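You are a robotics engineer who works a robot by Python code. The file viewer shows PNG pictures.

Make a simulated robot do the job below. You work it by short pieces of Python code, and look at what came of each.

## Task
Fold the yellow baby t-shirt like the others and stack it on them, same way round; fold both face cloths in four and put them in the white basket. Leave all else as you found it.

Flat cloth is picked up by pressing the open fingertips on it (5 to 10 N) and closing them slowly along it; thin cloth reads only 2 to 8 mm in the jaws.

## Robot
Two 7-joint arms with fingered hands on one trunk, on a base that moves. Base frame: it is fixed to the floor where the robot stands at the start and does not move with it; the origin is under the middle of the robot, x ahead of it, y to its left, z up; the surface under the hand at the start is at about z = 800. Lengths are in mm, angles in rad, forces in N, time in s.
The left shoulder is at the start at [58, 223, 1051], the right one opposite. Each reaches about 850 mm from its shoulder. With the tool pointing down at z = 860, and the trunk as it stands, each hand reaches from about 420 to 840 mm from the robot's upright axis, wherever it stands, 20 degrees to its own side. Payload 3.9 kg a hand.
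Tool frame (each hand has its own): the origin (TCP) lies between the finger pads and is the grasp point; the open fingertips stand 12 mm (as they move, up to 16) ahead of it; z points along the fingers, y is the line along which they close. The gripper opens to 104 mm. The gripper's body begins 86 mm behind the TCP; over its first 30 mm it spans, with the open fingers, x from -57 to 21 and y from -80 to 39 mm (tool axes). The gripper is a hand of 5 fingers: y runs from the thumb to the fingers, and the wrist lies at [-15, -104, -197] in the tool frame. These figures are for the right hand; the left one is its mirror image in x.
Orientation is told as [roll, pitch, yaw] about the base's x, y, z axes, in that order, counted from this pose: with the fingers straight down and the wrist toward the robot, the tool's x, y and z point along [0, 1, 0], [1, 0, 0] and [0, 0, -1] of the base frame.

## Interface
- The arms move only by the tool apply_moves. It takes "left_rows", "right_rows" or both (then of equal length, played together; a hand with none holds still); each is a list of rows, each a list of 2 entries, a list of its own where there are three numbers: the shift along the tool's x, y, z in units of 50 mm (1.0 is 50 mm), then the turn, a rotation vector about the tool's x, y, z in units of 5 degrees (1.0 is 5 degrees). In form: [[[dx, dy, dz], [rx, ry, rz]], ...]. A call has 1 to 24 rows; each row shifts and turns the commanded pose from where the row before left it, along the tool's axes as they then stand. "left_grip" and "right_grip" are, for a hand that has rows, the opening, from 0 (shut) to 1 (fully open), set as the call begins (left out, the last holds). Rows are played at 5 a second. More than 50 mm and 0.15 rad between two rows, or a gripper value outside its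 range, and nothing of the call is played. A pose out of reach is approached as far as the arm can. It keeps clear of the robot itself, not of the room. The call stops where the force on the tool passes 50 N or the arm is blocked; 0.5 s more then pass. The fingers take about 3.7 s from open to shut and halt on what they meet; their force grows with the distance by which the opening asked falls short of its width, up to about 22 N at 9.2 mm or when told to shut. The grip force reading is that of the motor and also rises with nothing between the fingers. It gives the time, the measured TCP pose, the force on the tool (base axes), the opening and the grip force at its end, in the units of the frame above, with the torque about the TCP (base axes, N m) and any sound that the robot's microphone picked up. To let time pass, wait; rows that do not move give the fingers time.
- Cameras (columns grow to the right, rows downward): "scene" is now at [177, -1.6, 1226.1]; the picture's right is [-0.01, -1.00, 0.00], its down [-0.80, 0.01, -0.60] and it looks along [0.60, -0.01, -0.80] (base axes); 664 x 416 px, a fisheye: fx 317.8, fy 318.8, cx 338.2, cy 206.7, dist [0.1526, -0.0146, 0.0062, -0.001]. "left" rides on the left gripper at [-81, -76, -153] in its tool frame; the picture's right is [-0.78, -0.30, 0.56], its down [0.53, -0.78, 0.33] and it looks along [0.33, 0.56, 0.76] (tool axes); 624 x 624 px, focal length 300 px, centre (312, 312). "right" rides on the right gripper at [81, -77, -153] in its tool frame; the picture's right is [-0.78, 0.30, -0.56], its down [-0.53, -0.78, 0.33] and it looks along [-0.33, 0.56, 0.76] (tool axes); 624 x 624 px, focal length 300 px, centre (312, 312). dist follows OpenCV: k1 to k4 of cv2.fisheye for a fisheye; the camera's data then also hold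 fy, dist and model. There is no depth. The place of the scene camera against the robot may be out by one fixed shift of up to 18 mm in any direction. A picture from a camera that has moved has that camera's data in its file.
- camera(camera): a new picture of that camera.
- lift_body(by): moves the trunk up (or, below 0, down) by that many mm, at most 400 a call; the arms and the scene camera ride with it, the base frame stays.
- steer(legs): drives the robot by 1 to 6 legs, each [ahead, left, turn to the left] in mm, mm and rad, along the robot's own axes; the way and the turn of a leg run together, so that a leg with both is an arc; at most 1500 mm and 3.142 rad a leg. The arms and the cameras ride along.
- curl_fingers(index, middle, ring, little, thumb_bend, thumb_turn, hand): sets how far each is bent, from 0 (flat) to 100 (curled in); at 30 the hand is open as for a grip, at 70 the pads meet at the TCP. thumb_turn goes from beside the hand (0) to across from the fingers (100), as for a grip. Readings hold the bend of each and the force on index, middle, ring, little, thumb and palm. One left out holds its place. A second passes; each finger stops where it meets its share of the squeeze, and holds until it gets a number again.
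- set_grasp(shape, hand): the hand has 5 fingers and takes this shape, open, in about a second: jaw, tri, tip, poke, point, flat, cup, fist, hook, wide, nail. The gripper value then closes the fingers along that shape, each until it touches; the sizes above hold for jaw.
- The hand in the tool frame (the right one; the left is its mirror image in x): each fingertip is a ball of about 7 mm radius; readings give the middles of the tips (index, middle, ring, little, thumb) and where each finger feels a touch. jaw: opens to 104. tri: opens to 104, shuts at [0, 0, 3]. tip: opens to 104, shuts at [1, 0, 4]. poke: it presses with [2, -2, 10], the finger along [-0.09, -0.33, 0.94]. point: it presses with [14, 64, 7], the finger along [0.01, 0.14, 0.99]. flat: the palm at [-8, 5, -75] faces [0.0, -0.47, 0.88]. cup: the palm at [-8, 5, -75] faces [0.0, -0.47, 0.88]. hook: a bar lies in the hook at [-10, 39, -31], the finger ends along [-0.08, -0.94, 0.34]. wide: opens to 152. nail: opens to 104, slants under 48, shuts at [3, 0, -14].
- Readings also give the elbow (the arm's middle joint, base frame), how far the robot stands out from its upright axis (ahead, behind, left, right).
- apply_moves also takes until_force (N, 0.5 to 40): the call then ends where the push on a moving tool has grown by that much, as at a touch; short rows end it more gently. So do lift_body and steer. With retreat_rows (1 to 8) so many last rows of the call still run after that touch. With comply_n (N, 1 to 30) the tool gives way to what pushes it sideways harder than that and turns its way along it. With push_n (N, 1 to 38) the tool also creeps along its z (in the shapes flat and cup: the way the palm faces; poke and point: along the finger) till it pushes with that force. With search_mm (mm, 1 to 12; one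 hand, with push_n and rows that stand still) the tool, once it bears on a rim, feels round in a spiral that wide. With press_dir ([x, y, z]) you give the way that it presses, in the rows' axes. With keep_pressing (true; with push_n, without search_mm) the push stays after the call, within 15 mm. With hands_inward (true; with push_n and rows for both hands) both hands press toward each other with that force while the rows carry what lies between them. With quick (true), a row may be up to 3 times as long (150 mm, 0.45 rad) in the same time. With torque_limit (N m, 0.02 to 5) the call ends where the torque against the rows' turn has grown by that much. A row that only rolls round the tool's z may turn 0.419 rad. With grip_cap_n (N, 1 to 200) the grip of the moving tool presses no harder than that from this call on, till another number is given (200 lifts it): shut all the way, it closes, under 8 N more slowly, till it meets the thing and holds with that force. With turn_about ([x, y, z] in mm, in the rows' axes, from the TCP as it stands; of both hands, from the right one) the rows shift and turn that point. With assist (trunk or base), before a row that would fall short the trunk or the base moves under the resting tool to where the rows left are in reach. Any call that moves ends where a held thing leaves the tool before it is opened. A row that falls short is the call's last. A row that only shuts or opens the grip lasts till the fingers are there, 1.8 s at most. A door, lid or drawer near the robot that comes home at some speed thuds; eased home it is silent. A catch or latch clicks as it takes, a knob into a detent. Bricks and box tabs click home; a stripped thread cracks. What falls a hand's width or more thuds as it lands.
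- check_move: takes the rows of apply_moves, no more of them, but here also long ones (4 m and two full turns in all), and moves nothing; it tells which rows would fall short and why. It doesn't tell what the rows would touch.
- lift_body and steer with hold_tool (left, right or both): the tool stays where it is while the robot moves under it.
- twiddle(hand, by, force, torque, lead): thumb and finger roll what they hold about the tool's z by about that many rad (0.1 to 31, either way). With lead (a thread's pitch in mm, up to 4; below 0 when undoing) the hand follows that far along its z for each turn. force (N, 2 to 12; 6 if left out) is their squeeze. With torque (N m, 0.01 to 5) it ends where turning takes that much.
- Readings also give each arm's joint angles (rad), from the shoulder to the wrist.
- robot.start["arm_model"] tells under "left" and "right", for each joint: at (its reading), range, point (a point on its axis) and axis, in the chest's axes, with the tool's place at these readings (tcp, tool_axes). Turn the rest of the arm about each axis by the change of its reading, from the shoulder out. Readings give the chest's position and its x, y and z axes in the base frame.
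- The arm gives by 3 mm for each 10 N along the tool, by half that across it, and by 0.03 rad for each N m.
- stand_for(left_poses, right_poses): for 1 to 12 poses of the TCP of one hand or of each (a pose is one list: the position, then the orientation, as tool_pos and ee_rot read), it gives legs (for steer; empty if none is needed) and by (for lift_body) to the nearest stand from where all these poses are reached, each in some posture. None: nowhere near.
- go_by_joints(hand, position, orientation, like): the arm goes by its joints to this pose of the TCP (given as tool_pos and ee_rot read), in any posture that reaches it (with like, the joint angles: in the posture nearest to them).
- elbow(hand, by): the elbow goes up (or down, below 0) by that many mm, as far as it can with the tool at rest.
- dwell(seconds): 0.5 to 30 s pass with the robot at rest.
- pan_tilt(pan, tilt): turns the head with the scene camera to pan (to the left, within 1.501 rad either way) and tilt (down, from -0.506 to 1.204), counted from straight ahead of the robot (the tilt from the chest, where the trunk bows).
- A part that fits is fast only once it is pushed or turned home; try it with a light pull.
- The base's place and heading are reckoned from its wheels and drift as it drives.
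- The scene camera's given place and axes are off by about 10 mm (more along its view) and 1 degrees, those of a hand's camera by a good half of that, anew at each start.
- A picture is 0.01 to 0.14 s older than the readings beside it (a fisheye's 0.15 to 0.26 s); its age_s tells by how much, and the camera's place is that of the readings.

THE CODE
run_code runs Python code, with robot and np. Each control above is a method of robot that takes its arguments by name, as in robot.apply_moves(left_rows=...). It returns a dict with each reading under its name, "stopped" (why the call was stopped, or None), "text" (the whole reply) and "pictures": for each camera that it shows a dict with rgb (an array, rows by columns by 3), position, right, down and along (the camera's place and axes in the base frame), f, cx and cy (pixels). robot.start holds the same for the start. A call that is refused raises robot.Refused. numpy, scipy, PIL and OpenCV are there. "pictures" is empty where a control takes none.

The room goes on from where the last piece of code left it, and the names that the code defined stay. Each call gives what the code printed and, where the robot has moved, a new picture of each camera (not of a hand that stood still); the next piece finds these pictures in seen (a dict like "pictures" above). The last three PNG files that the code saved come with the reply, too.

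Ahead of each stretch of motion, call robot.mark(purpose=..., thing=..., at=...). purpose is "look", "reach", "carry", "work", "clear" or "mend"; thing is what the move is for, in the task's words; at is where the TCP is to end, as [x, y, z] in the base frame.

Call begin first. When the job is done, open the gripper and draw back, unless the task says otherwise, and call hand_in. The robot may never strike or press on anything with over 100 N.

Request:
begin()

```text
The code runs in /workdir/runs/start0.
clock: 0.0
left_tool_pos: [450.7, 204.6, 1019.7]
left_ee_rot: [0.002, 0.004, -0.002]
left_contact_force: [0.0, 0.0, 0.0]
left_wrist_torque: [0.0, 0.0, 0.0]
left_grip_width: 103.7
left_finger_force: 0.0
left_shape: jaw
left_bend: [30.0, 30.0, 30.0, 30.0, 30.0, 97.0]
left_finger forces: [0.0, 0.0, 0.0, 0.1, 0.1, 0.1]
left_fingertips: [[-5.5, 58.1, 3.3], [11.0, 59.1, 3.7], [28.1, 60.0, 0.6], [43.1, 57.6, -18.3], [0.2, -58.7, 2.2]]
left_joint angles: [1.576, 0.801, -0.721, 2.161, 1.21, -2.012, 1.04]
left_elbow: [295.0, 449.0, 1027.0]
right_tool_pos: [440.6, -243.6, 933.1]
right_ee_rot: [-0.002, 0.002, 0.0]
right_contact_force: [0.0, 0.0, 0.0]
right_wrist_torque: [0.0, 0.0, 0.0]
right_grip_width: 103.7
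right_finger_force: 0.1
right_shape: jaw
right_bend: [30.0, 30.0, 30.0, 30.0, 30.0, 97.0]
right_finger forces: [0.1, 0.1, 0.0, 0.0, 0.0, 0.0]
right_fingertips: [[6.6, 57.5, 3.3], [-10.6, 58.6, 3.9], [-28.4, 58.5, 0.2], [-43.3, 56.8, -19.2], [-0.6, -59.1, 1.8]]
right_joint angles: [1.363, 1.084, -0.808, 2.314, 1.134, -1.707, 1.025]
right_elbow: [217.0, -506.0, 1003.0]
trunk travel left (down, up): [-175.0, 216.0]
robot x, y, heading: [-0.1, -1.2, 0.002]
stands out: [530.0, 420.0, 530.0, 580.0]
chest position: [19.9, -0.3, 1056.7]
chest axes: [[0.9858, 0.0, -0.168], [0.0, 1.0, 0.0003], [0.168, -0.0003, 0.9858]]
head pan, tilt: [-0.012, 0.759]
at 0 s; pictures: scene, right, left
```

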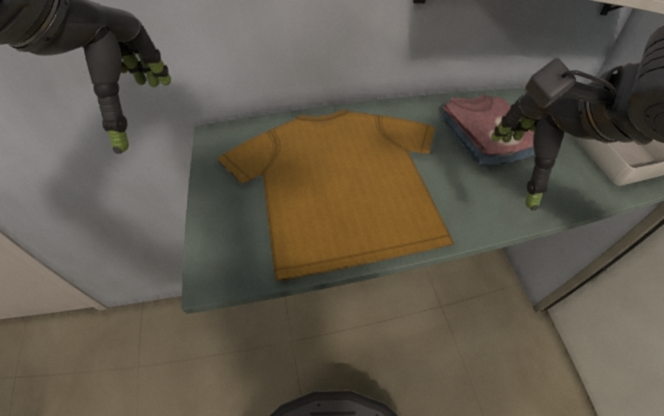

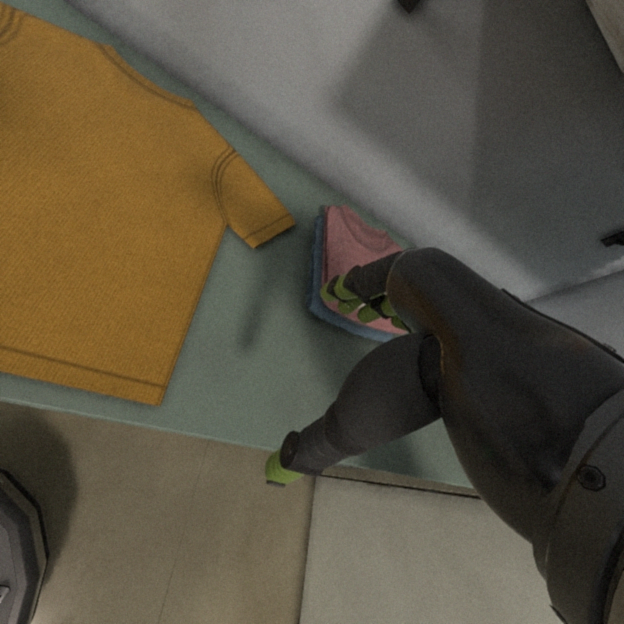

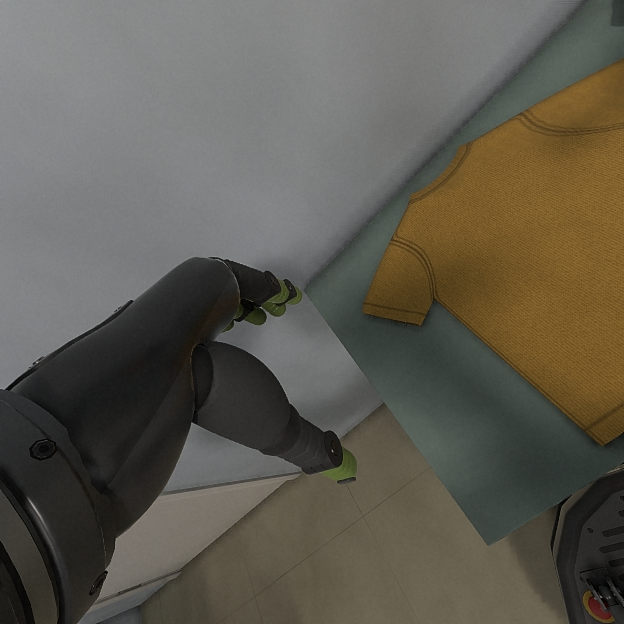

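```python
import json, os
print(os.getcwd(), os.listdir('.'))
print([a for a in dir(robot) if not a.startswith('_')])
s=robot.start
for k,v in s.items():
    if k=='pictures':
        for c,p in v.items():
            print(c,{kk:(vv if kk!='rgb' else vv.shape) for kk,vv in p.items()})
    elif k!='text': print(k,v)
from PIL import Image
im=Image.fromarray(s['pictures']['scene']['rgb']); im.resize((1660,1040),Image.LANCZOS).save('s0.png')
```

```text
/workdir/runs/start0 ['now.json', '.link', '.new', '.mark', '.shown', 'printed.txt', 'pics']
['Refused', 'start']
stopped None
clock 0.0
left_tool_pos [450.7, 204.6, 1019.7]
left_ee_rot [0.002, 0.004, -0.002]
left_contact_force [0.0, 0.0, 0.0]
left_wrist_torque [0.0, 0.0, 0.0]
left_grip_width 103.7
left_finger_force 0.0
left_shape jaw
left_bend [30.0, 30.0, 30.0, 30.0, 30.0, 97.0]
left_finger forces [0.0, 0.0, 0.0, 0.1, 0.1, 0.1]
left_fingertips [[-5.5, 58.1, 3.3], [11.0, 59.1, 3.7], [28.1, 60.0, 0.6], [43.1, 57.6, -18.3], [0.2, -58.7, 2.2]]
left_joint angles [1.576, 0.801, -0.721, 2.161, 1.21, -2.012, 1.04]
left_elbow [295.0, 449.0, 1027.0]
right_tool_pos [440.6, -243.6, 933.1]
right_ee_rot [-0.002, 0.002, 0.0]
right_contact_force [0.0, 0.0, 0.0]
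right_wrist_torque [0.0, 0.0, 0.0]
right_grip_width 103.7
right_finger_force 0.1
right_shape jaw
right_bend [30.0, 30.0, 30.0, 30.0, 30.0, 97.0]
right_finger forces [0.1, 0.1, 0.0, 0.0, 0.0, 0.0]
right_fingertips [[6.6, 57.5, 3.3], [-10.6, 58.6, 3.9], [-28.4, 58.5, 0.2], [-43.3, 56.8, -19.2], [-0.6, -59.1, 1.8]]
right_joint angles [1.363, 1.084, -0.808, 2.314, 1.134, -1.707, 1.025]
right_elbow [217.0, -506.0, 1003.0]
trunk travel left (down, up) [-175.0, 216.0]
robot x, y, heading [-0.1, -1.2, 0.002]
stands out [530.0, 420.0, 530.0, 580.0]
chest position [19.9, -0.3, 1056.7]
chest axes [[0.9858, 0.0, -0.168], [0.0, 1.0, 0.0003], [0.168, -0.0003, 0.9858]]
head pan, tilt [-0.012, 0.759]
scene {'position': array([ 177. ,   -1.6, 1226.1]), 'right': array([-0.0115, -0.9999,  0.0017]), 'down': array([-0.8004,  0.0082, -0.5994]), 'along': array([ 0.5993, -0.0083, -0.8005]), 'f': 317.8, 'cx': 338.2, 'cy': 206.7, 'fy': 318.8, 'dist': array([ 0.1526, -0.0146,  0.0062, -0.001 ]), 'model': 'fisheye', 'age_s': 0.235, 'rgb': (416, 664, 3)}
right {'position': array([ 364.1, -162.2, 1086.3]), 'right': array([ 0.2959, -0.7759,  0.5571]), 'down': array([-0.7774, -0.5346, -0.3316]), 'along': array([ 0.555 , -0.335 , -0.7613]), 'f': 300.2, 'cx': 312.0, 'cy': 312.0, 'age_s': 0.032, 'rgb': (624, 624, 3)}
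left {'position': array([ 374.7,  124. , 1172.3]), 'right': array([-0.299 , -0.774 , -0.5581]), 'down': array([-0.7767,  0.5372, -0.3289]), 'along': array([ 0.5544,  0.335 , -0.7618]), 'f': 300.2, 'cx': 312.0, 'cy': 312.0, 'age_s': 0.038, 'rgb': (624, 624, 3)}
arm_model {'left': {'at': [1.57533, 0.80058, -0.72117, 2.16054, 1.21004, -2.01306, 1.04109], 'range': [[-1.15192, 2.96706], [-0.40143, 2.56563], [-2.56563, 2.56563], [0.03491, 2.51327], [-2.86234, 2.86234], [-2.00713, 2.00713], [-3.00197, 3.00197]], 'point': [[38.3, 153.8, 0.4], [38.3, 223.3, 0.4], [106.8, 293.9, 0.8], [275.8, 449.3, 16.8], [292.9, 380.5, 85.6], [293.5, 219.9, 214.0], [333.4, 219.9, 176.2]], 'axis': [[0.0, -1.0, 0.0003], [-0.006, 0.0003, 1.0], [-0.6963, -0.7177, -0.004], [0.543, -0.5232, -0.6568], [-0.0028, 0.781, -0.6245], [-0.594, -0.5037, -0.6273], [-0.7258, -0.0007, 0.6879]], 'slides': [False, False, False, False, False, False, False], 'tcp': [429.2, 205.1, 36.8], 'tool_axes': [[0.0008, 1.0, 0.0019], [0.9862, -0.0011, 0.1657], [0.1657, 0.0017, -0.9862]]}, 'right': {'at': [1.36275, 1.0842, -0.80809, 2.31413, 1.13499, -1.70658, 1.02416], 'range': [[-1.15192, 2.96706], [-0.40143, 2.56563], [-2.56563, 2.56563], [0.03491, 2.51327], [-2.86234, 2.86234], [-2.00713, 2.00713], [-3.00197, 3.00197]], 'point': [[38.3, -153.2, 0.5], [38.3, -222.8, 0.5], [83.3, -309.6, -8.9], [203.6, -505.6, -19.9], [245.4, -432.0, 31.1], [297.8, -257.8, 126.9], [337.8, -257.9, 89.2]], 'axis': [[0.0, -1.0, 0.0003], [-0.205, -0.0003, -0.9788], [0.4577, -0.8839, -0.0957], [-0.4495, -0.3229, 0.8329], [0.255, 0.8472, 0.466], [0.5864, -0.5187, 0.6222], [0.7273, -0.0012, -0.6864]], 'slides': [False, False, False, False, False, False, False], 'tcp': [433.9, -243.1, -50.0], 'tool_axes': [[0.0, 1.0, -0.0018], [0.9858, 0.0003, 0.1678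], [0.1678, -0.0018, -0.9858]]}}
at 0 s; pictures: s0.png
```

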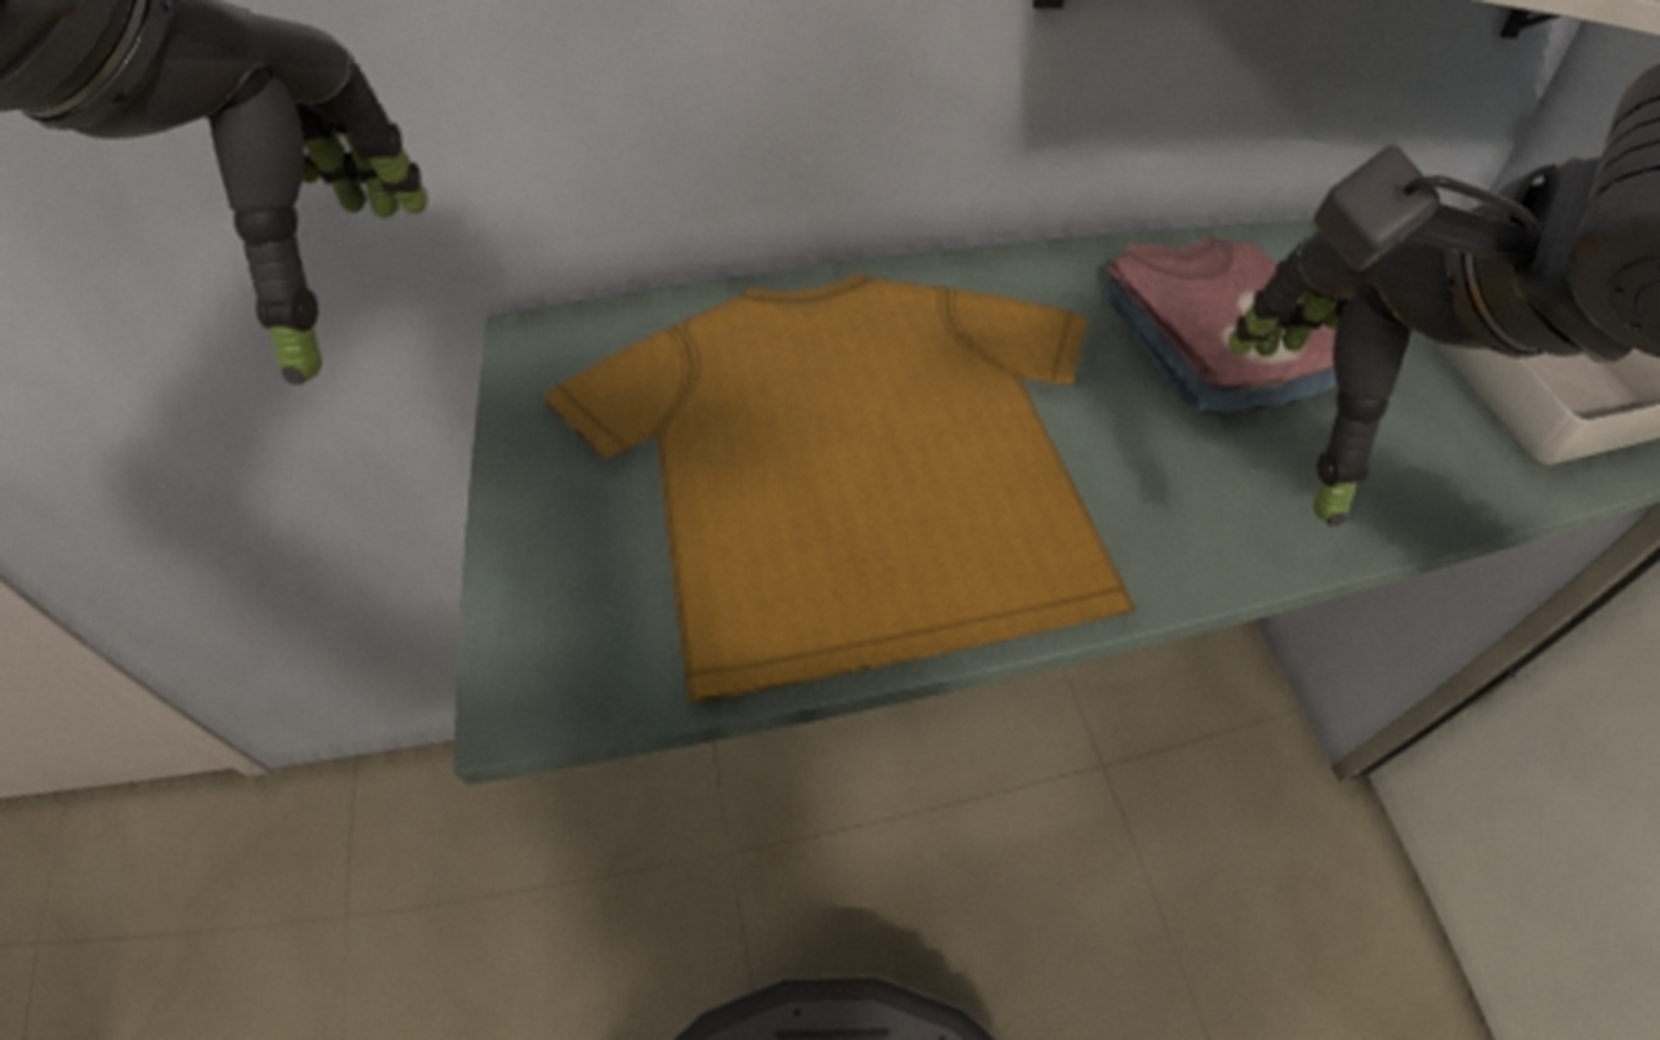

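```python
import cv2, numpy as np
from PIL import Image, ImageDraw
from scipy.spatial.transform import Rotation as Rot
def ray(p,u,v):
    if p.get('model')=='fisheye':
        K=np.array([[p['f'],0,p['cx']],[0,p['fy'],p['cy']],[0,0,1.]])
        x,y=(u-p['cx'])/p['f'],(v-p['cy'])/p['fy']
        rd=np.hypot(x,y); th=rd; k=p['dist']
        for _ in range(20):
            f=th*(1+k[0]*th**2+k[1]*th**4+k[2]*th**6+k[3]*th**8)-rd
            df=1+3*k[0]*th**2+5*k[1]*th**4+7*k[2]*th**6+9*k[3]*th**8
            th-=f/df
        s=np.sin(th)/max(rd,1e-9); d=np.array([x*s,y*s,np.cos(th)])
    else:
        d=np.array([(u-p['cx'])/p['f'],(v-p['cy'])/p['f'],1.])
    w=d[0]*np.array(p['right'])+d[1]*np.array(p['down'])+d[2]*np.array(p['along'])
    return w/np.linalg.norm(w)
def hit(p,u,v,z):
    w=ray(p,u,v); o=np.array(p['position']); return o+w*(z-o[2])/w[2]
def proj(p,P):
    P=np.asarray(P,float); d=P-np.array(p['position'])
    x,y,z=d@np.array(p['right']),d@np.array(p['down']),d@np.array(p['along'])
    if p.get('model')=='fisheye':
        r=np.hypot(x,y); th=np.arctan2(r,z); k=p['dist']
        td=th*(1+k[0]*th**2+k[1]*th**4+k[2]*th**6+k[3]*th**8)
        s=td/np.maximum(r,1e-9)
        return np.stack([p['cx']+p['f']*x*s,p['cy']+p['fy']*y*s],-1)
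    z=np.maximum(z,1e-3)
    return np.stack([p['cx']+p['f']*x/z,p['cy']+p['f']*y/z],-1)
def tri(obs):
    A=np.zeros((3,3));b=np.zeros(3)
    for p,u,v in obs:
        w=ray(p,u,v);M=np.eye(3)-np.outer(w,w);A+=M;b+=M@np.array(p['position'])
    X=np.linalg.solve(A,b)
    return X,[float(np.linalg.norm(np.cross(X-np.array(p['position']),ray(p,u,v)))) for p,u,v in obs]
def up(p,name,k=2.5,box=None,gain=1.0):
    a=np.clip(p['rgb'].astype(float)*gain,0,255).astype(np.uint8)
    im=Image.fromarray(a)
    if box: im=im.crop(box)
    im.resize((int(im.width*k),int(im.height*k)),Image.LANCZOS).save(name)
S0=robot.start['pictures']
robot.mark(purpose='look',thing='face cloths and white basket',at=[440.6,-243.6,933.1])
r=robot.pan_tilt(pan=-0.8,tilt=0.45)
print(r['text'])
P1=r['pictures']['scene'] if r['pictures'] else robot.camera(camera='scene')['pictures']['scene']
up(P1,'a.png',gain=1.3)
```

```text
clock: 1.5
left_tool_pos: [450.7, 204.2, 1019.7]
left_ee_rot: [0.002, 0.005, -0.002]
left_contact_force: [0.1, 0.0, 0.1]
left_wrist_torque: [0.0, 0.02, 0.0]
left_grip_width: 103.7
left_finger_force: 0.0
left_shape: jaw
left_bend: [30.0, 30.0, 30.0, 30.0, 30.0, 97.0]
left_finger forces: [0.1, 0.1, 0.0, 0.1, 0.0, 0.1]
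left_fingertips: [[-5.5, 58.1, 3.3], [11.0, 59.1, 3.7], [28.1, 60.0, 0.6], [43.1, 57.6, -18.3], [0.2, -58.7, 2.2]]
left_joint angles: [1.576, 0.799, -0.723, 2.159, 1.21, -2.014, 1.042]
left_elbow: [295.0, 449.0, 1027.0]
right_tool_pos: [440.6, -244.0, 933.0]
right_ee_rot: [-0.002, 0.003, 0.0]
right_contact_force: [0.1, 0.0, -0.1]
right_wrist_torque: [-0.01, 0.01, 0.0]
right_grip_width: 103.7
right_finger_force: 0.1
right_shape: jaw
right_bend: [30.0, 30.0, 30.0, 30.0, 30.0, 97.0]
right_finger forces: [0.0, 0.0, 0.0, 0.0, 0.0, 0.0]
right_fingertips: [[6.6, 57.5, 3.3], [-10.6, 58.6, 3.9], [-28.4, 58.5, 0.2], [-43.3, 56.8, -19.2], [-0.6, -59.1, 1.8]]
right_joint angles: [1.363, 1.086, -0.808, 2.314, 1.136, -1.707, 1.023]
right_elbow: [217.0, -506.0, 1003.0]
trunk travel left (down, up): [-175.0, 216.0]
robot x, y, heading: [-0.1, -1.2, 0.002]
stands out: [530.0, 420.0, 520.0, 580.0]
chest position: [19.9, -0.3, 1056.7]
chest axes: [[0.9858, 0.0001, -0.168], [0.0, 1.0, 0.0003], [0.168, -0.0003, 0.9858]]
head pan, tilt: [-0.799, 0.452]
at 2 s; pictures: scene, a.png
```

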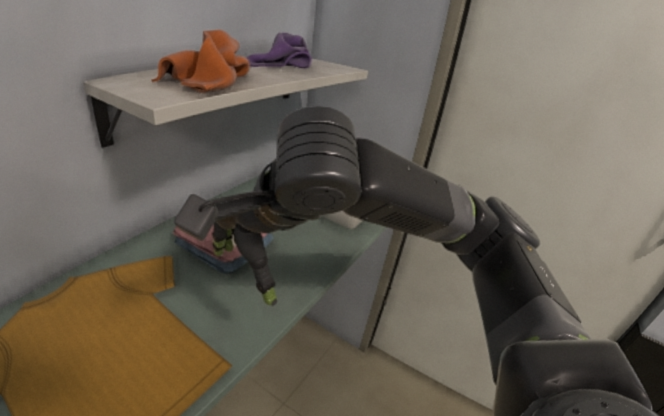

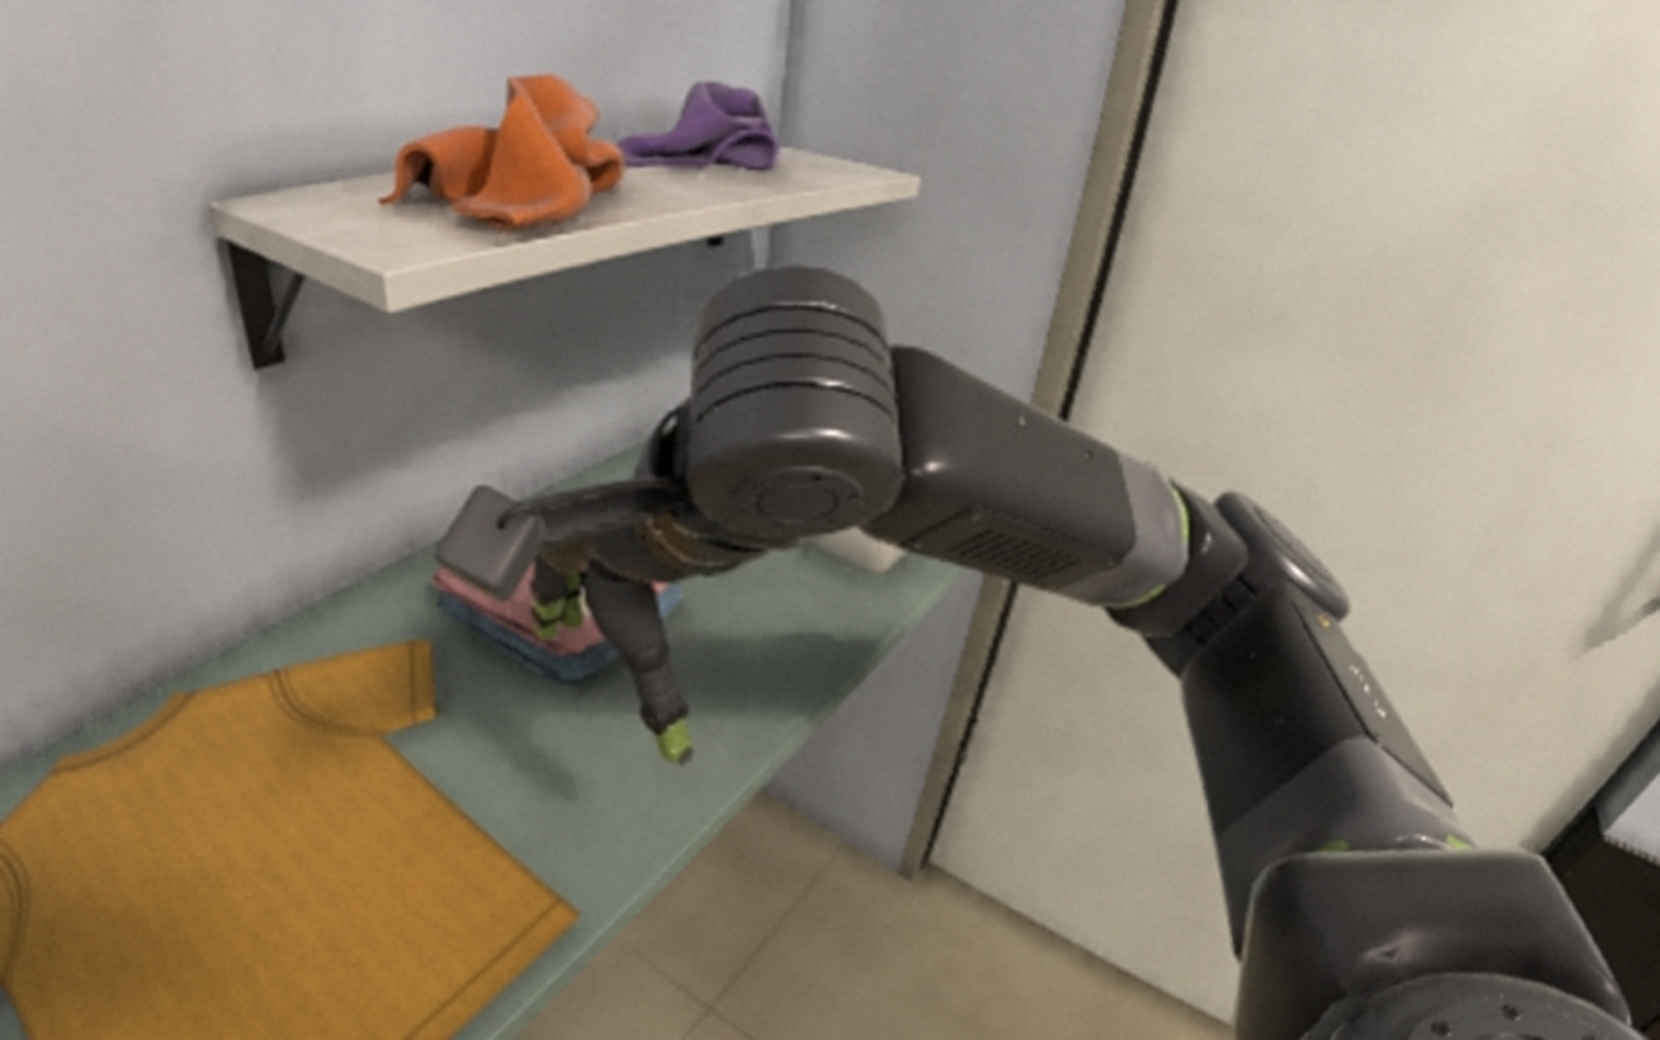

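```python
sc,rc,lc=S0['scene'],S0['right'],S0['left']
def S(u,v,p=sc,k=2.5): return (p,(u+.5)/k-.5,(v+.5)/k-.5)
F={
'hemR':[S(1133,608),(rc,160,404),S(578,913,P1)],
'slvR_top':[S(1087,320),(rc,296,223),S(430,640,P1)],
'slvR_bot':[S(1074,384),(rc,252,248),S(436,718,P1)],
'pitR':[S(1020,379),(rc,227,226),S(385,735,P1)],
'neckL':[S(748,290),(rc,105,45),(lc,411,198)],
'neckR':[S(866,277),(rc,195,102),(lc,470,143)],
'hemL':[S(692,700),(lc,604,445)],
'slvL_top':[S(546,398),(lc,363,313)],
'slvL_bot':[S(607,459),(lc,422,325)],
'pitL':[S(657,437),(lc,435,299)],
'tabFL':[S(457,772),(lc,488,545)],
'tabBL':[S(489,316),(lc,303,289)],
}
np.set_printoptions(precision=1,suppress=True,linewidth=150)
for k,o in F.items():
    X,e=tri(o); print(k,X,np.round(e,1),[hit(*q,800)[:2] for q in o])
up(rc,'b.png',k=2,gain=1.4); up(lc,'c.png',k=2,gain=1.4)
```

```text
hemR [ 406.6 -183.6  819.3] [7.2 4.9 2.4] [array([ 422.8, -186.8]), array([ 405.8, -188.7]), array([ 415.9, -189.8])]
slvR_top [ 708.9 -219.4  789.6] [ 5.3 10.3  5.3] [array([ 703.7, -213.8]), array([ 682.2, -218.1]), array([ 705. , -217.7])]
slvR_bot [ 596.4 -181.3  818.7] [7.6 9.5 3.2] [array([ 624.6, -186.2]), array([ 600.3, -185.7]), array([ 618.9, -187.1])]
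pitR [ 614.8 -145.8  804.8] [ 8.5 11.   4.2] [array([ 629.7, -143.7]), array([ 605.2, -149.1]), array([ 624.9, -148.6])]
neckL [717.4  69.1 805.7] [12.4  7.3  5.6] [array([743.8,  76.8]), array([715. ,  65.2]), array([715.2,  67.7])]
neckR [727.8 -31.3 813.2] [10.6  5.5  6.6] [array([760.8, -26.5]), array([741.3, -31.3]), array([731.6, -36.3])]
hemL [355.3  80.5 822.2] [0.1 0.1] [array([365.1,  84.9]), array([354. ,  77.8])]
slvL_top [563.6 200.9 849.4] [0.4 0.4] [array([614.6, 227.1]), array([592.2, 213.1])]
slvL_bot [512.8 149.1 842.9] [0.1 0.1] [array([550.4, 166.1]), array([530.8, 152.3])]
pitL [535.2 121.1 837.6] [1.3 1.3] [array([571. , 132.1]), array([552.2, 121.9])]
tabFL [313.6 206.1 816.5] [3.5 3.5] [array([317.6, 217.9]), array([312.7, 206.6])]
tabBL [645.2 262.5 859.1] [0.8 0.8] [array([719.9, 305.7]), array([696.8, 288. ])]
at 2 s; pictures: b.png, c.png
```

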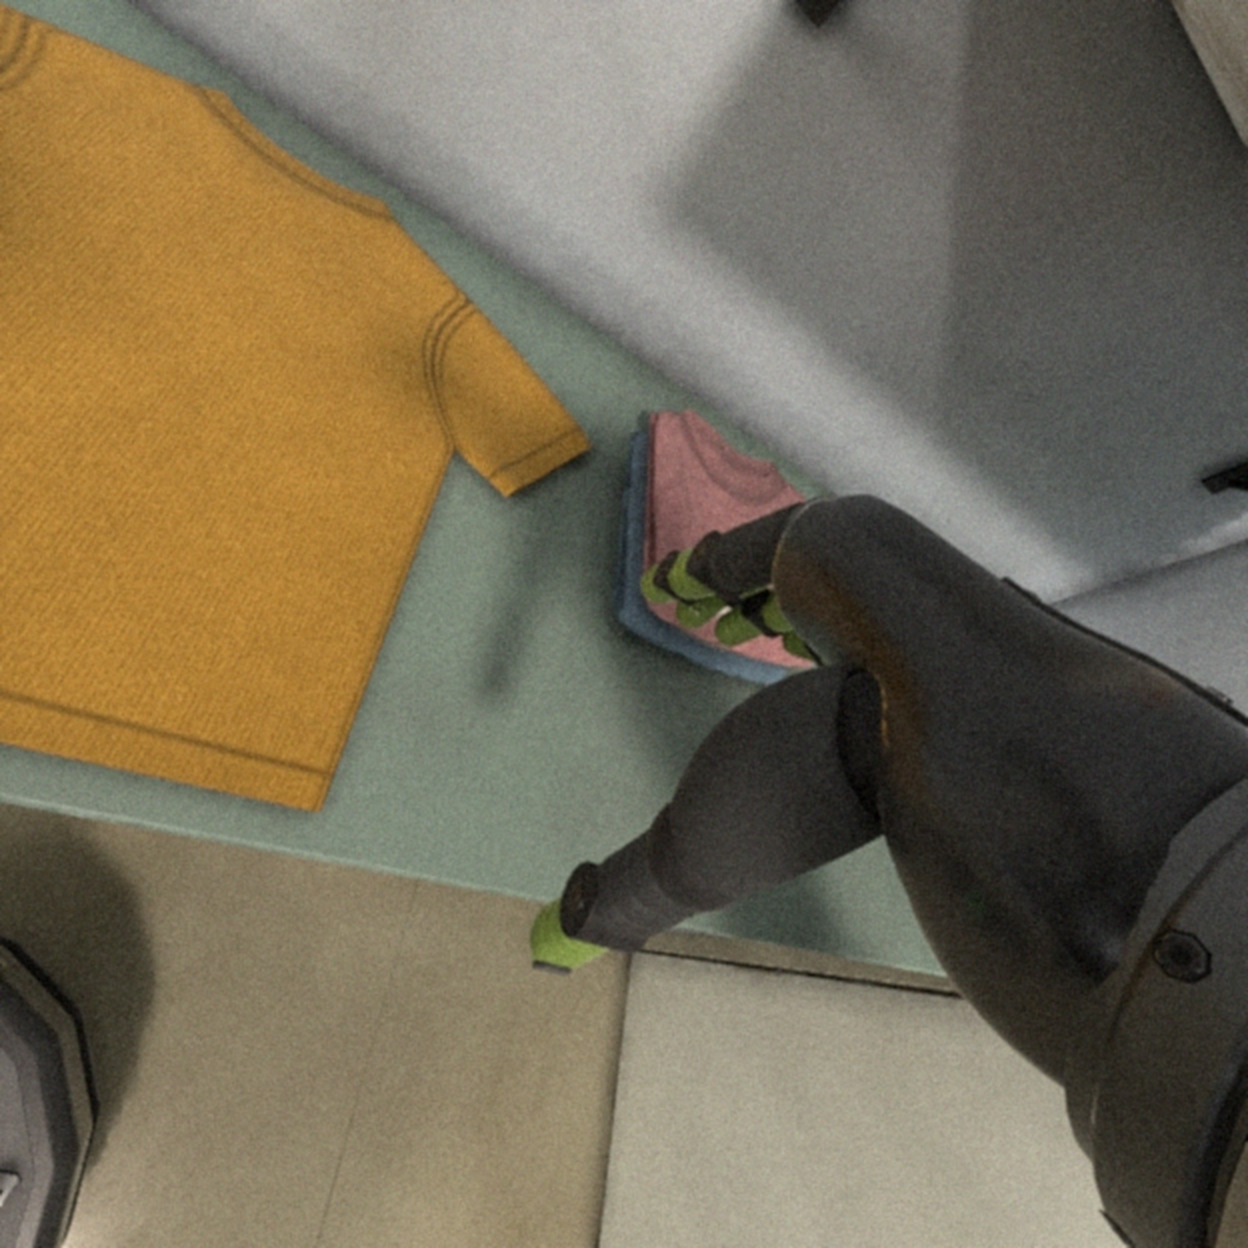

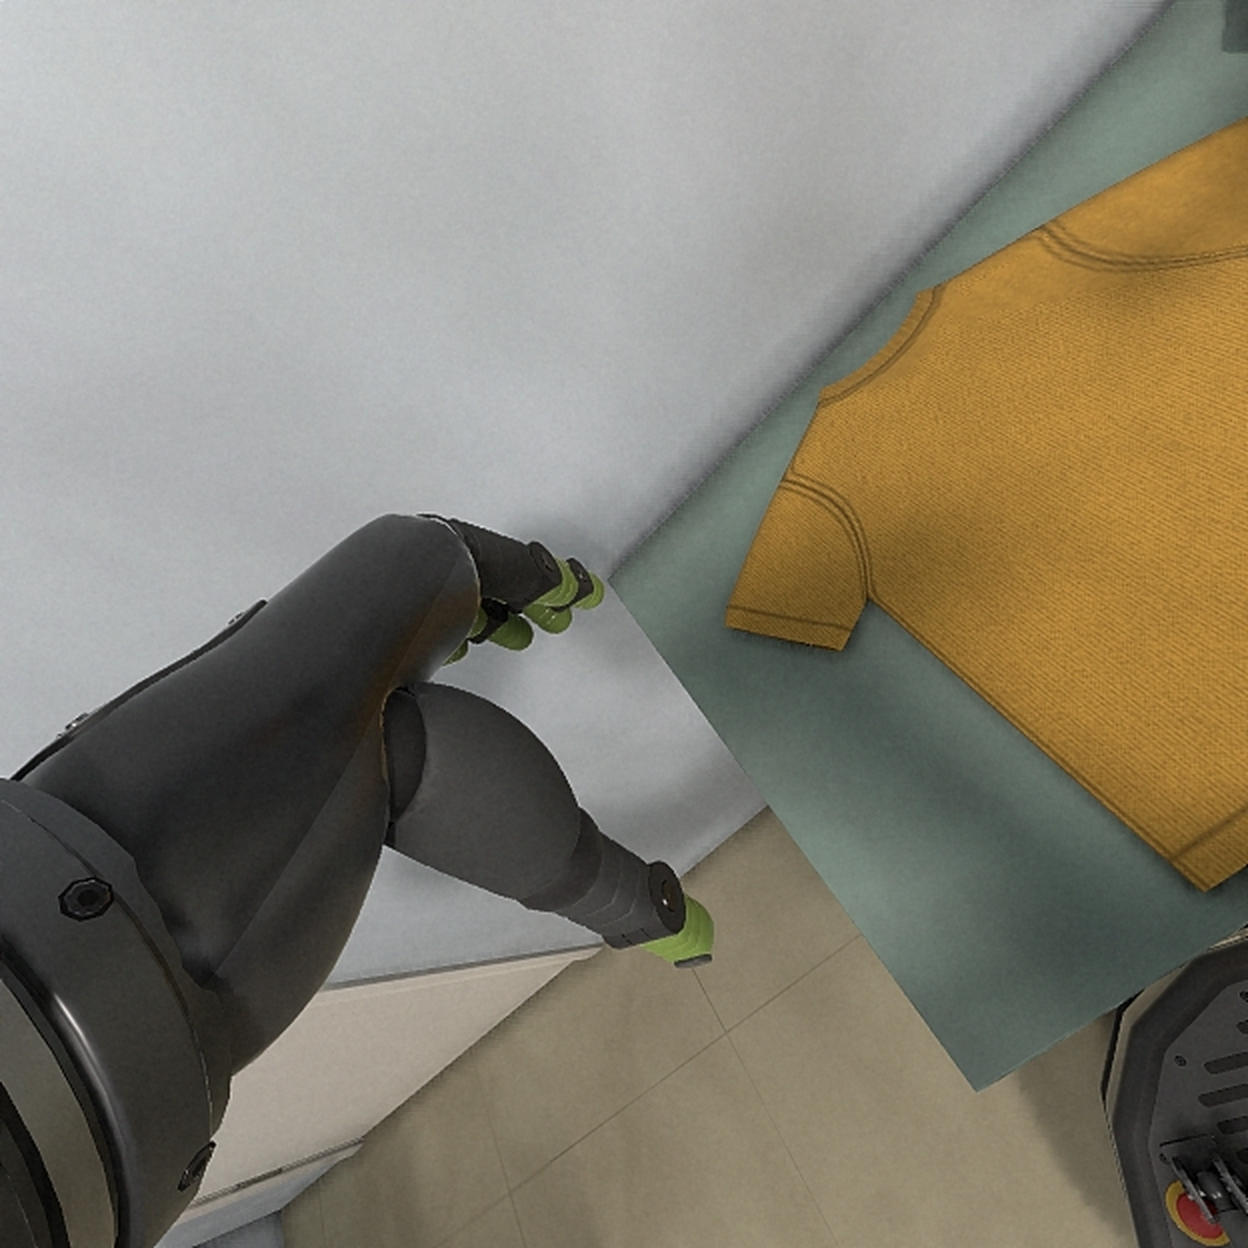

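```python
R0=np.array([[0,1,0],[1,0,0],[0,0,-1.]]).T
def Rof(rpy): return Rot.from_euler('xyz',rpy).as_matrix()@R0
def rpy_of(R): return Rot.from_matrix(R@R0.T).as_euler('xyz')
def tips(r,h):
    return np.array(r[h+'_tool_pos'])+np.array(r[h+'_fingertips'])@Rof(r[h+'_ee_rot']).T
def overlay(p,pts,name,k=3,box=None,gain=1.4,rad=4):
    a=np.clip(p['rgb'].astype(float)*gain,0,255).astype(np.uint8)
    im=Image.fromarray(a)
    if box is None: box=(0,0,im.width,im.height)
    im=im.crop(box); im=im.resize((int(im.width*k),int(im.height*k)),Image.BICUBIC)
    d=ImageDraw.Draw(im)
    for i,P in enumerate(pts):
        u,v=proj(p,P); u=(u+.5-box[0])*k; v=(v+.5-box[1])*k
        d.ellipse([u-rad,v-rad,u+rad,v+rad],outline='red'); d.text((u+5,v),str(i),fill='white')
    if name: im.save(name)
    return im
T=np.vstack([tips(robot.start,'left'),tips(robot.start,'right')])
ims=[overlay(sc,T,None,6,(80,40,200,170)),overlay(sc,T,None,6,(460,95,580,225)),overlay(P1,T,None,6,(190,200,310,330))]
W=Image.new('RGB',(2160,780))
for i,im in enumerate(ims): W.paste(im,(720*i,0))
W.save('a.png')
ims=[overlay(lc,T[:5],None,4,(200,250,400,500)),overlay(rc,T[5:],None,4,(240,250,440,500))]
W=Image.new('RGB',(1600,1000))
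for i,im in enumerate(ims): W.paste(im,(800*i,0))
W.save('b.png')
print(proj(sc,T),proj(P1,T[5:]),proj(lc,T[:5]),proj(rc,T[5:]))
```

```text
[[173.3  95.2]
 [161.9  95.9]
 [149.2  94.5]
 [132.   83.9]
 [131.2 161.6]
 [499.2 150. ]
 [509.4 150. ]
 [521.3 148.6]
 [536.3 139.8]
 [534.2 215.7]] [[221.5 261.5]
 [231.2 256.8]
 [241.2 250.4]
 [249.4 237.6]
 [271.4 307.9]] [[296.9 294.8]
 [280.1 306.2]
 [260.6 316.1]
 [228.6 321.2]
 [347.9 469.2]] [[326.3 295.2]
 [343.7 307.1]
 [364.1 318.1]
 [396.8 322.2]
 [278.1 470.1]]
at 2 s; pictures: b.png
```

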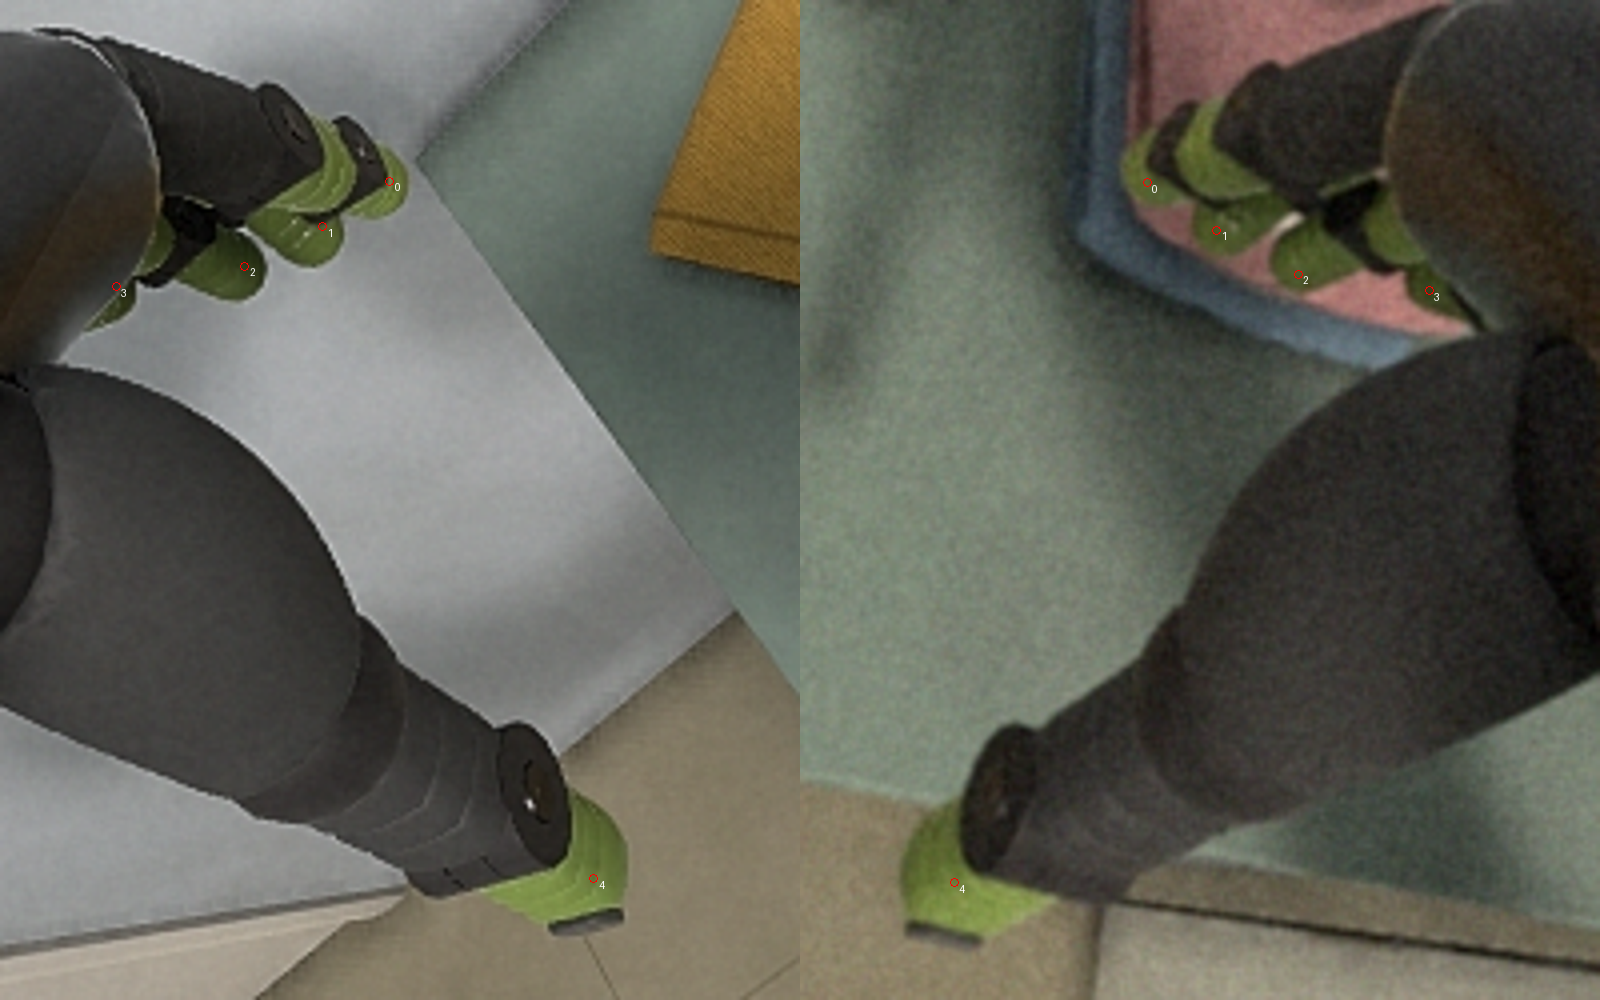

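View /workdir/runs/start0/a.png

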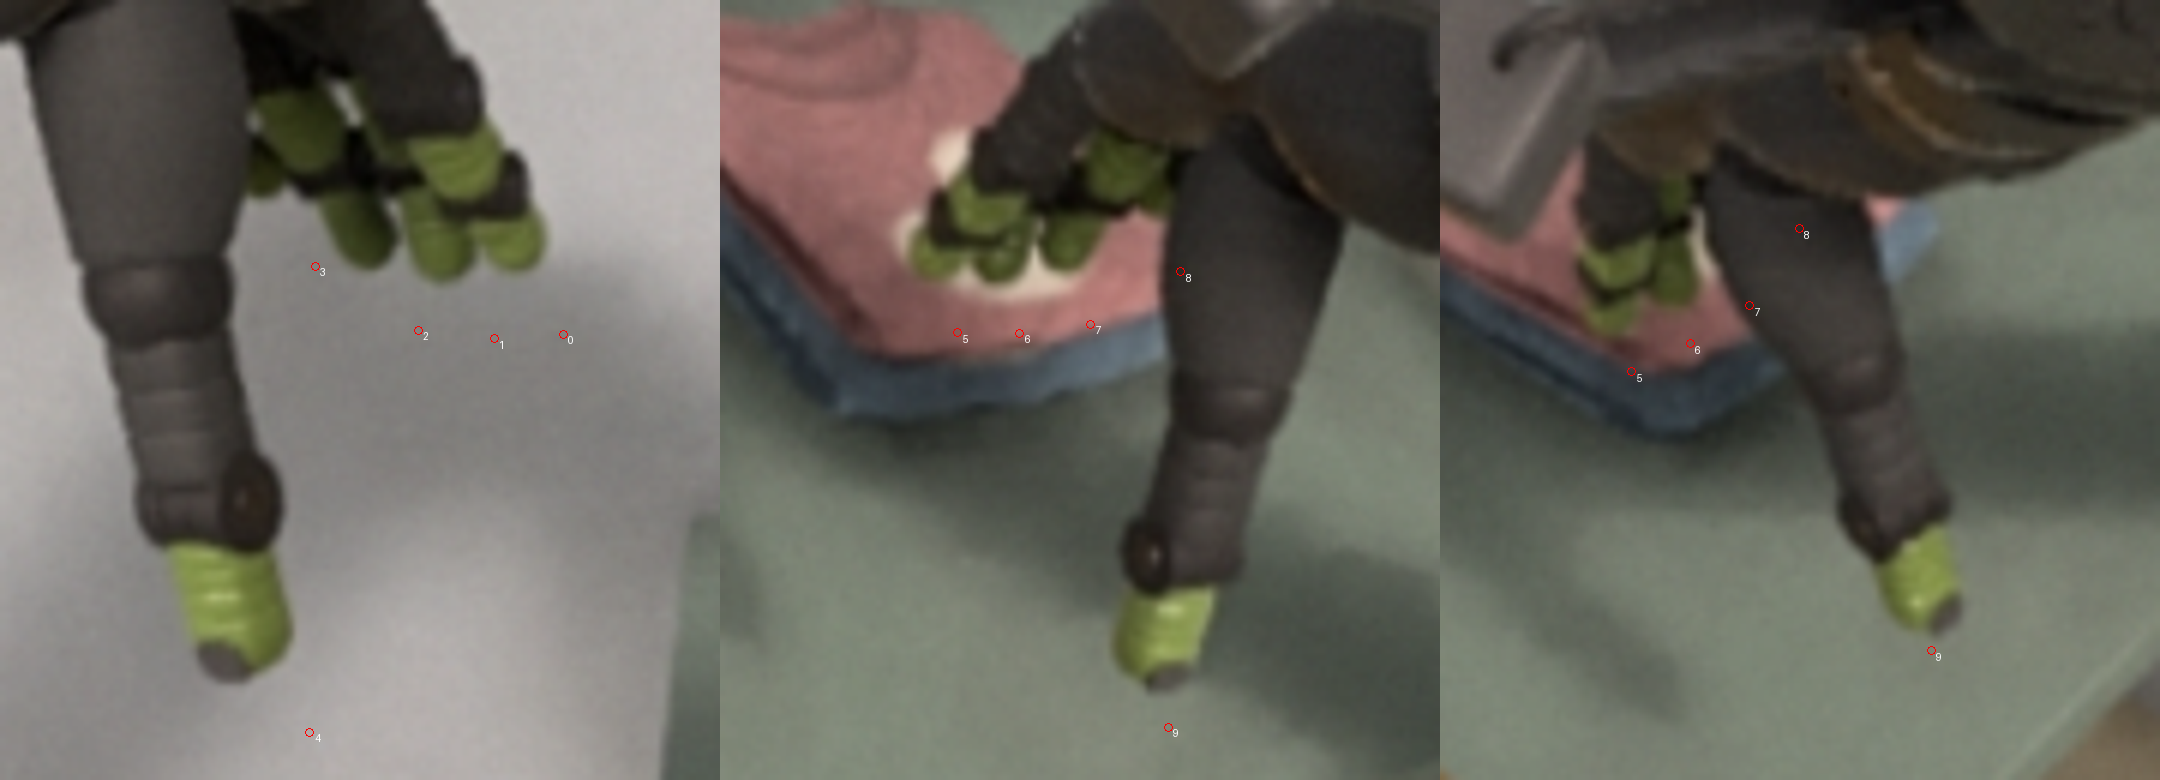

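```python
from scipy.optimize import least_squares
def Z(u,v,ox,oy,k,off=0): return ((u-off)/k+ox-.5, v/k+oy-.5)
TL,TR=tips(robot.start,'left'),tips(robot.start,'right')
known=[]
for i,(u,v) in zip([0,1,2,4],[(517,241),(443,250),(368,240),(248,632)]): known.append(('scene',sc,*Z(u,v,80,40,6),TL[i]))
for i,(u,v) in zip([0,1,2,4],[(934,256),(998,257),(1066,246),(1155,645)]): known.append(('scene',sc,*Z(u,v,460,95,6,720),TR[i]))
for i,(u,v) in zip([0,1,4],[(1610,311),(1675,282),(1920,592)]): known.append(('scene',P1,*Z(u,v,190,200,6,1440),TR[i]))
for i,(u,v) in zip([0,1,2,4],[(378,188),(310,233),(232,268),(582,872)]): known.append(('left',lc,*Z(u,v,200,250,4),TL[i]))
for i,(u,v) in zip([0,1,2,4],[(1152,176),(1224,225),(1304,260),(950,880)]): known.append(('right',rc,*Z(u,v,240,250,4,800),TR[i]))
def H(n,u,v): return (n,S0[n],(u+.5)/2-.5,(v+.5)/2-.5)
def SS(u,v,p=sc): return ('scene',)+S(u,v,p)
feat={
'hemR':[SS(1133,608),H('right',320,811),SS(578,913,P1)],
'slvR_top':[SS(1087,320),H('right',592,446),SS(430,640,P1)],
'slvR_bot':[SS(1074,384),H('right',505,497),SS(436,718,P1)],
'pitR':[SS(1020,379),H('right',454,452),SS(385,735,P1)],
'neckL':[SS(748,290),H('right',217,89),H('left',820,388),SS(57,765,P1)],
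'neckR':[SS(866,277),H('right',386,201),H('left',920,294),SS(178,694,P1)],
'shR':[SS(948,288),H('right',466,298),H('left',1049,226),SS(275,672,P1)],
'hemL':[SS(692,700),H('left',1208,891)],
'slvL_top':[SS(546,398),H('left',725,626)],
'slvL_bot':[SS(607,459),H('left',843,650)],
'pitL':[SS(657,437),H('left',870,598)],
'tabFL':[SS(455,770),H('left',976,1091)],
'tabBL':[SS(489,316),H('left',608,580)],
}
CAL={'scene':np.zeros(6),'left':np.zeros(6),'right':np.zeros(6),'shift':np.zeros(3)}
def corr(n,p,cal=None,heading=0.0):
    cal=cal or CAL
    c=cal[n]; A=np.stack([p['right'],p['down'],p['along']],1).astype(float)
    A=Rot.from_matrix(A).as_matrix()
    q=dict(p); q['position']=np.array(p['position'])+A@c[:3]
    if n=='scene': q['position']=q['position']+Rot.from_euler('z',heading).apply(cal['shift'])
    B=A@Rot.from_rotvec(c[3:]).as_matrix()
    q['right'],q['down'],q['along']=B.T
    return q
names=list(feat)
def unpack(x): return {'scene':x[:6],'left':x[6:12],'right':x[12:18],'shift':x[18:21]},x[21],x[22:].reshape(-1,2)
def res(x):
    cal,z,XY=unpack(x); o=[]
    for n,p,u,v,P in known: o+=list((proj(corr(n,p,cal),P)-[u,v])/(1.0 if n=='scene' else 2.0))
    for k,xy in zip(names,XY):
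        for n,p,u,v in feat[k]: o+=list((proj(corr(n,p,cal),[*xy,z-(4 if k.startswith('tab') else 0)])-[u,v])/0.7)
    o+=list(cal['scene']/[6,6,10,.012,.012,.012])+list(cal['left']/[3,3,5,.008,.008,.008])+list(cal['right']/[3,3,5,.008,.008,.008])+list(cal['shift']/9)
    return np.array(o)
x0=np.r_[np.zeros(21),804,np.array([hit(*feat[k][0][1:],800)[:2] for k in names]).ravel()]
sol=least_squares(res,x0,x_scale='jac')
CAL,zt,XY=unpack(sol.x)
np.set_printoptions(precision=3)
print(CAL,zt,np.sqrt(np.mean(sol.fun**2)))
np.set_printoptions(precision=1)
for k,xy in zip(names,XY): print(k,xy)
print(sol.fun)
def ortho(p,z,x0,x1,y0,y1,s=1.5,gain=1.4,grid=50,M=None):
    # picture: up=+x, left=+y ; M maps (x,y) of a work frame to base
    xs=x1-(np.arange(int((x1-x0)*s))+.5)/s; ys=y1-(np.arange(int((y1-y0)*s))+.5)/s
    X,Y=np.meshgrid(xs,ys,indexing='ij'); P=np.stack([X,Y,np.full_like(X,z)],-1)
    if M is not None: P=M(P)
    uv=proj(p,P).astype(np.float32)
    a=cv2.remap(np.ascontiguousarray(p['rgb']),uv[...,0],uv[...,1],cv2.INTER_CUBIC)
    im=Image.fromarray(np.clip(a*float(gain),0,255).astype(np.uint8)); d=ImageDraw.Draw(im,'RGBA')
    if grid:
        for x in np.arange(np.ceil(x0/grid)*grid,x1,grid):
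            d.line([0,(x1-x)*s,im.width,(x1-x)*s],fill=(255,255,255,60)); d.text((2,(x1-x)*s),'%d'%x,fill='yellow')
        for y in np.arange(np.ceil(y0/grid)*grid,y1,grid):
            d.line([(y1-y)*s,0,(y1-y)*s,im.height],fill=(255,255,255,60)); d.text(((y1-y)*s+2,2),'%d'%y,fill='yellow')
    return im
ortho(corr('scene',sc),zt,250,900,-850,350).save('a.png')
ortho(corr('right',rc),zt,250,900,-850,350).save('b.png')
```

```text
{'scene': array([-8.544, 11.599, -2.861, -0.002,  0.013,  0.002]), 'left': array([ 0.793, -1.501, -1.825, -0.005,  0.007,  0.004]), 'right': array([ 0.969,  0.185,  2.177, -0.006, -0.007,  0.001]), 'shift': array([  2.931,  -9.961, -10.905])} 799.3627485819975 0.8772572433272698
hemR [ 404.  -189.1]
slvR_top [ 677.6 -217.9]
slvR_bot [ 597.5 -187.6]
pitR [ 603.  -149.8]
neckL [716.1  62.2]
neckR [734.6 -30.6]
shR [ 712.1 -103.3]
hemL [350.2  75. ]
slvL_top [589.9 209.9]
slvL_bot [528.3 150.2]
pitL [549.1 118.7]
tabFL [308.  205.9]
tabBL [694.2 284.9]
[-0.3  0.6  0.4  0.1  0.1  0.4  0.1 -0.3  0.6  0.1  0.3  0.2  0.9  0.6  0.1 -0.3 -0.3  0.2 -1.1  0.4 -0.3 -0.3 -0.2 -0.5  0.1 -0.5  0.1  0.1 -0.4
  0.2 -0.2 -0.3 -0.4 -0.5 -0.1  0.7  0.5 -0.   0.9  0.2 -0.5 -0.7  0.6 -0.2  0.4 -0.9 -0.1 -0.2  0.2  0.8 -1.   0.9  0.9  0.1 -0.3  0.2  1.4  0.6
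  0.4 -0.6 -1.   0.9  0.9 -1.1 -0.8 -0.9  1.1  1.8  1.  -2.7 -3.7 -1.8 -1.3  0.5  1.8 -2.6 -0.2  0.1 -0.8  1.3  1.8  2.4 -2.6  0.8  1.   1.1 -0.1
 -0.1  0.1 -0.  -1.  -0.   0.6 -0.5  0.6 -0.1 -0.3  0.3 -0.3 -0.7  0.4  0.2  0.5 -0.3 -0.2  0.3 -0.1  0.5 -0.1 -0.4 -1.4  1.9 -0.3 -0.2  1.1  0.2
  0.3 -0.5 -0.4 -0.7  0.9  0.4  0.3  0.1  0.4 -0.8 -0.8  0.1  0.3 -1.1 -1.2]
at 2 s; pictures: a.png, b.png
```

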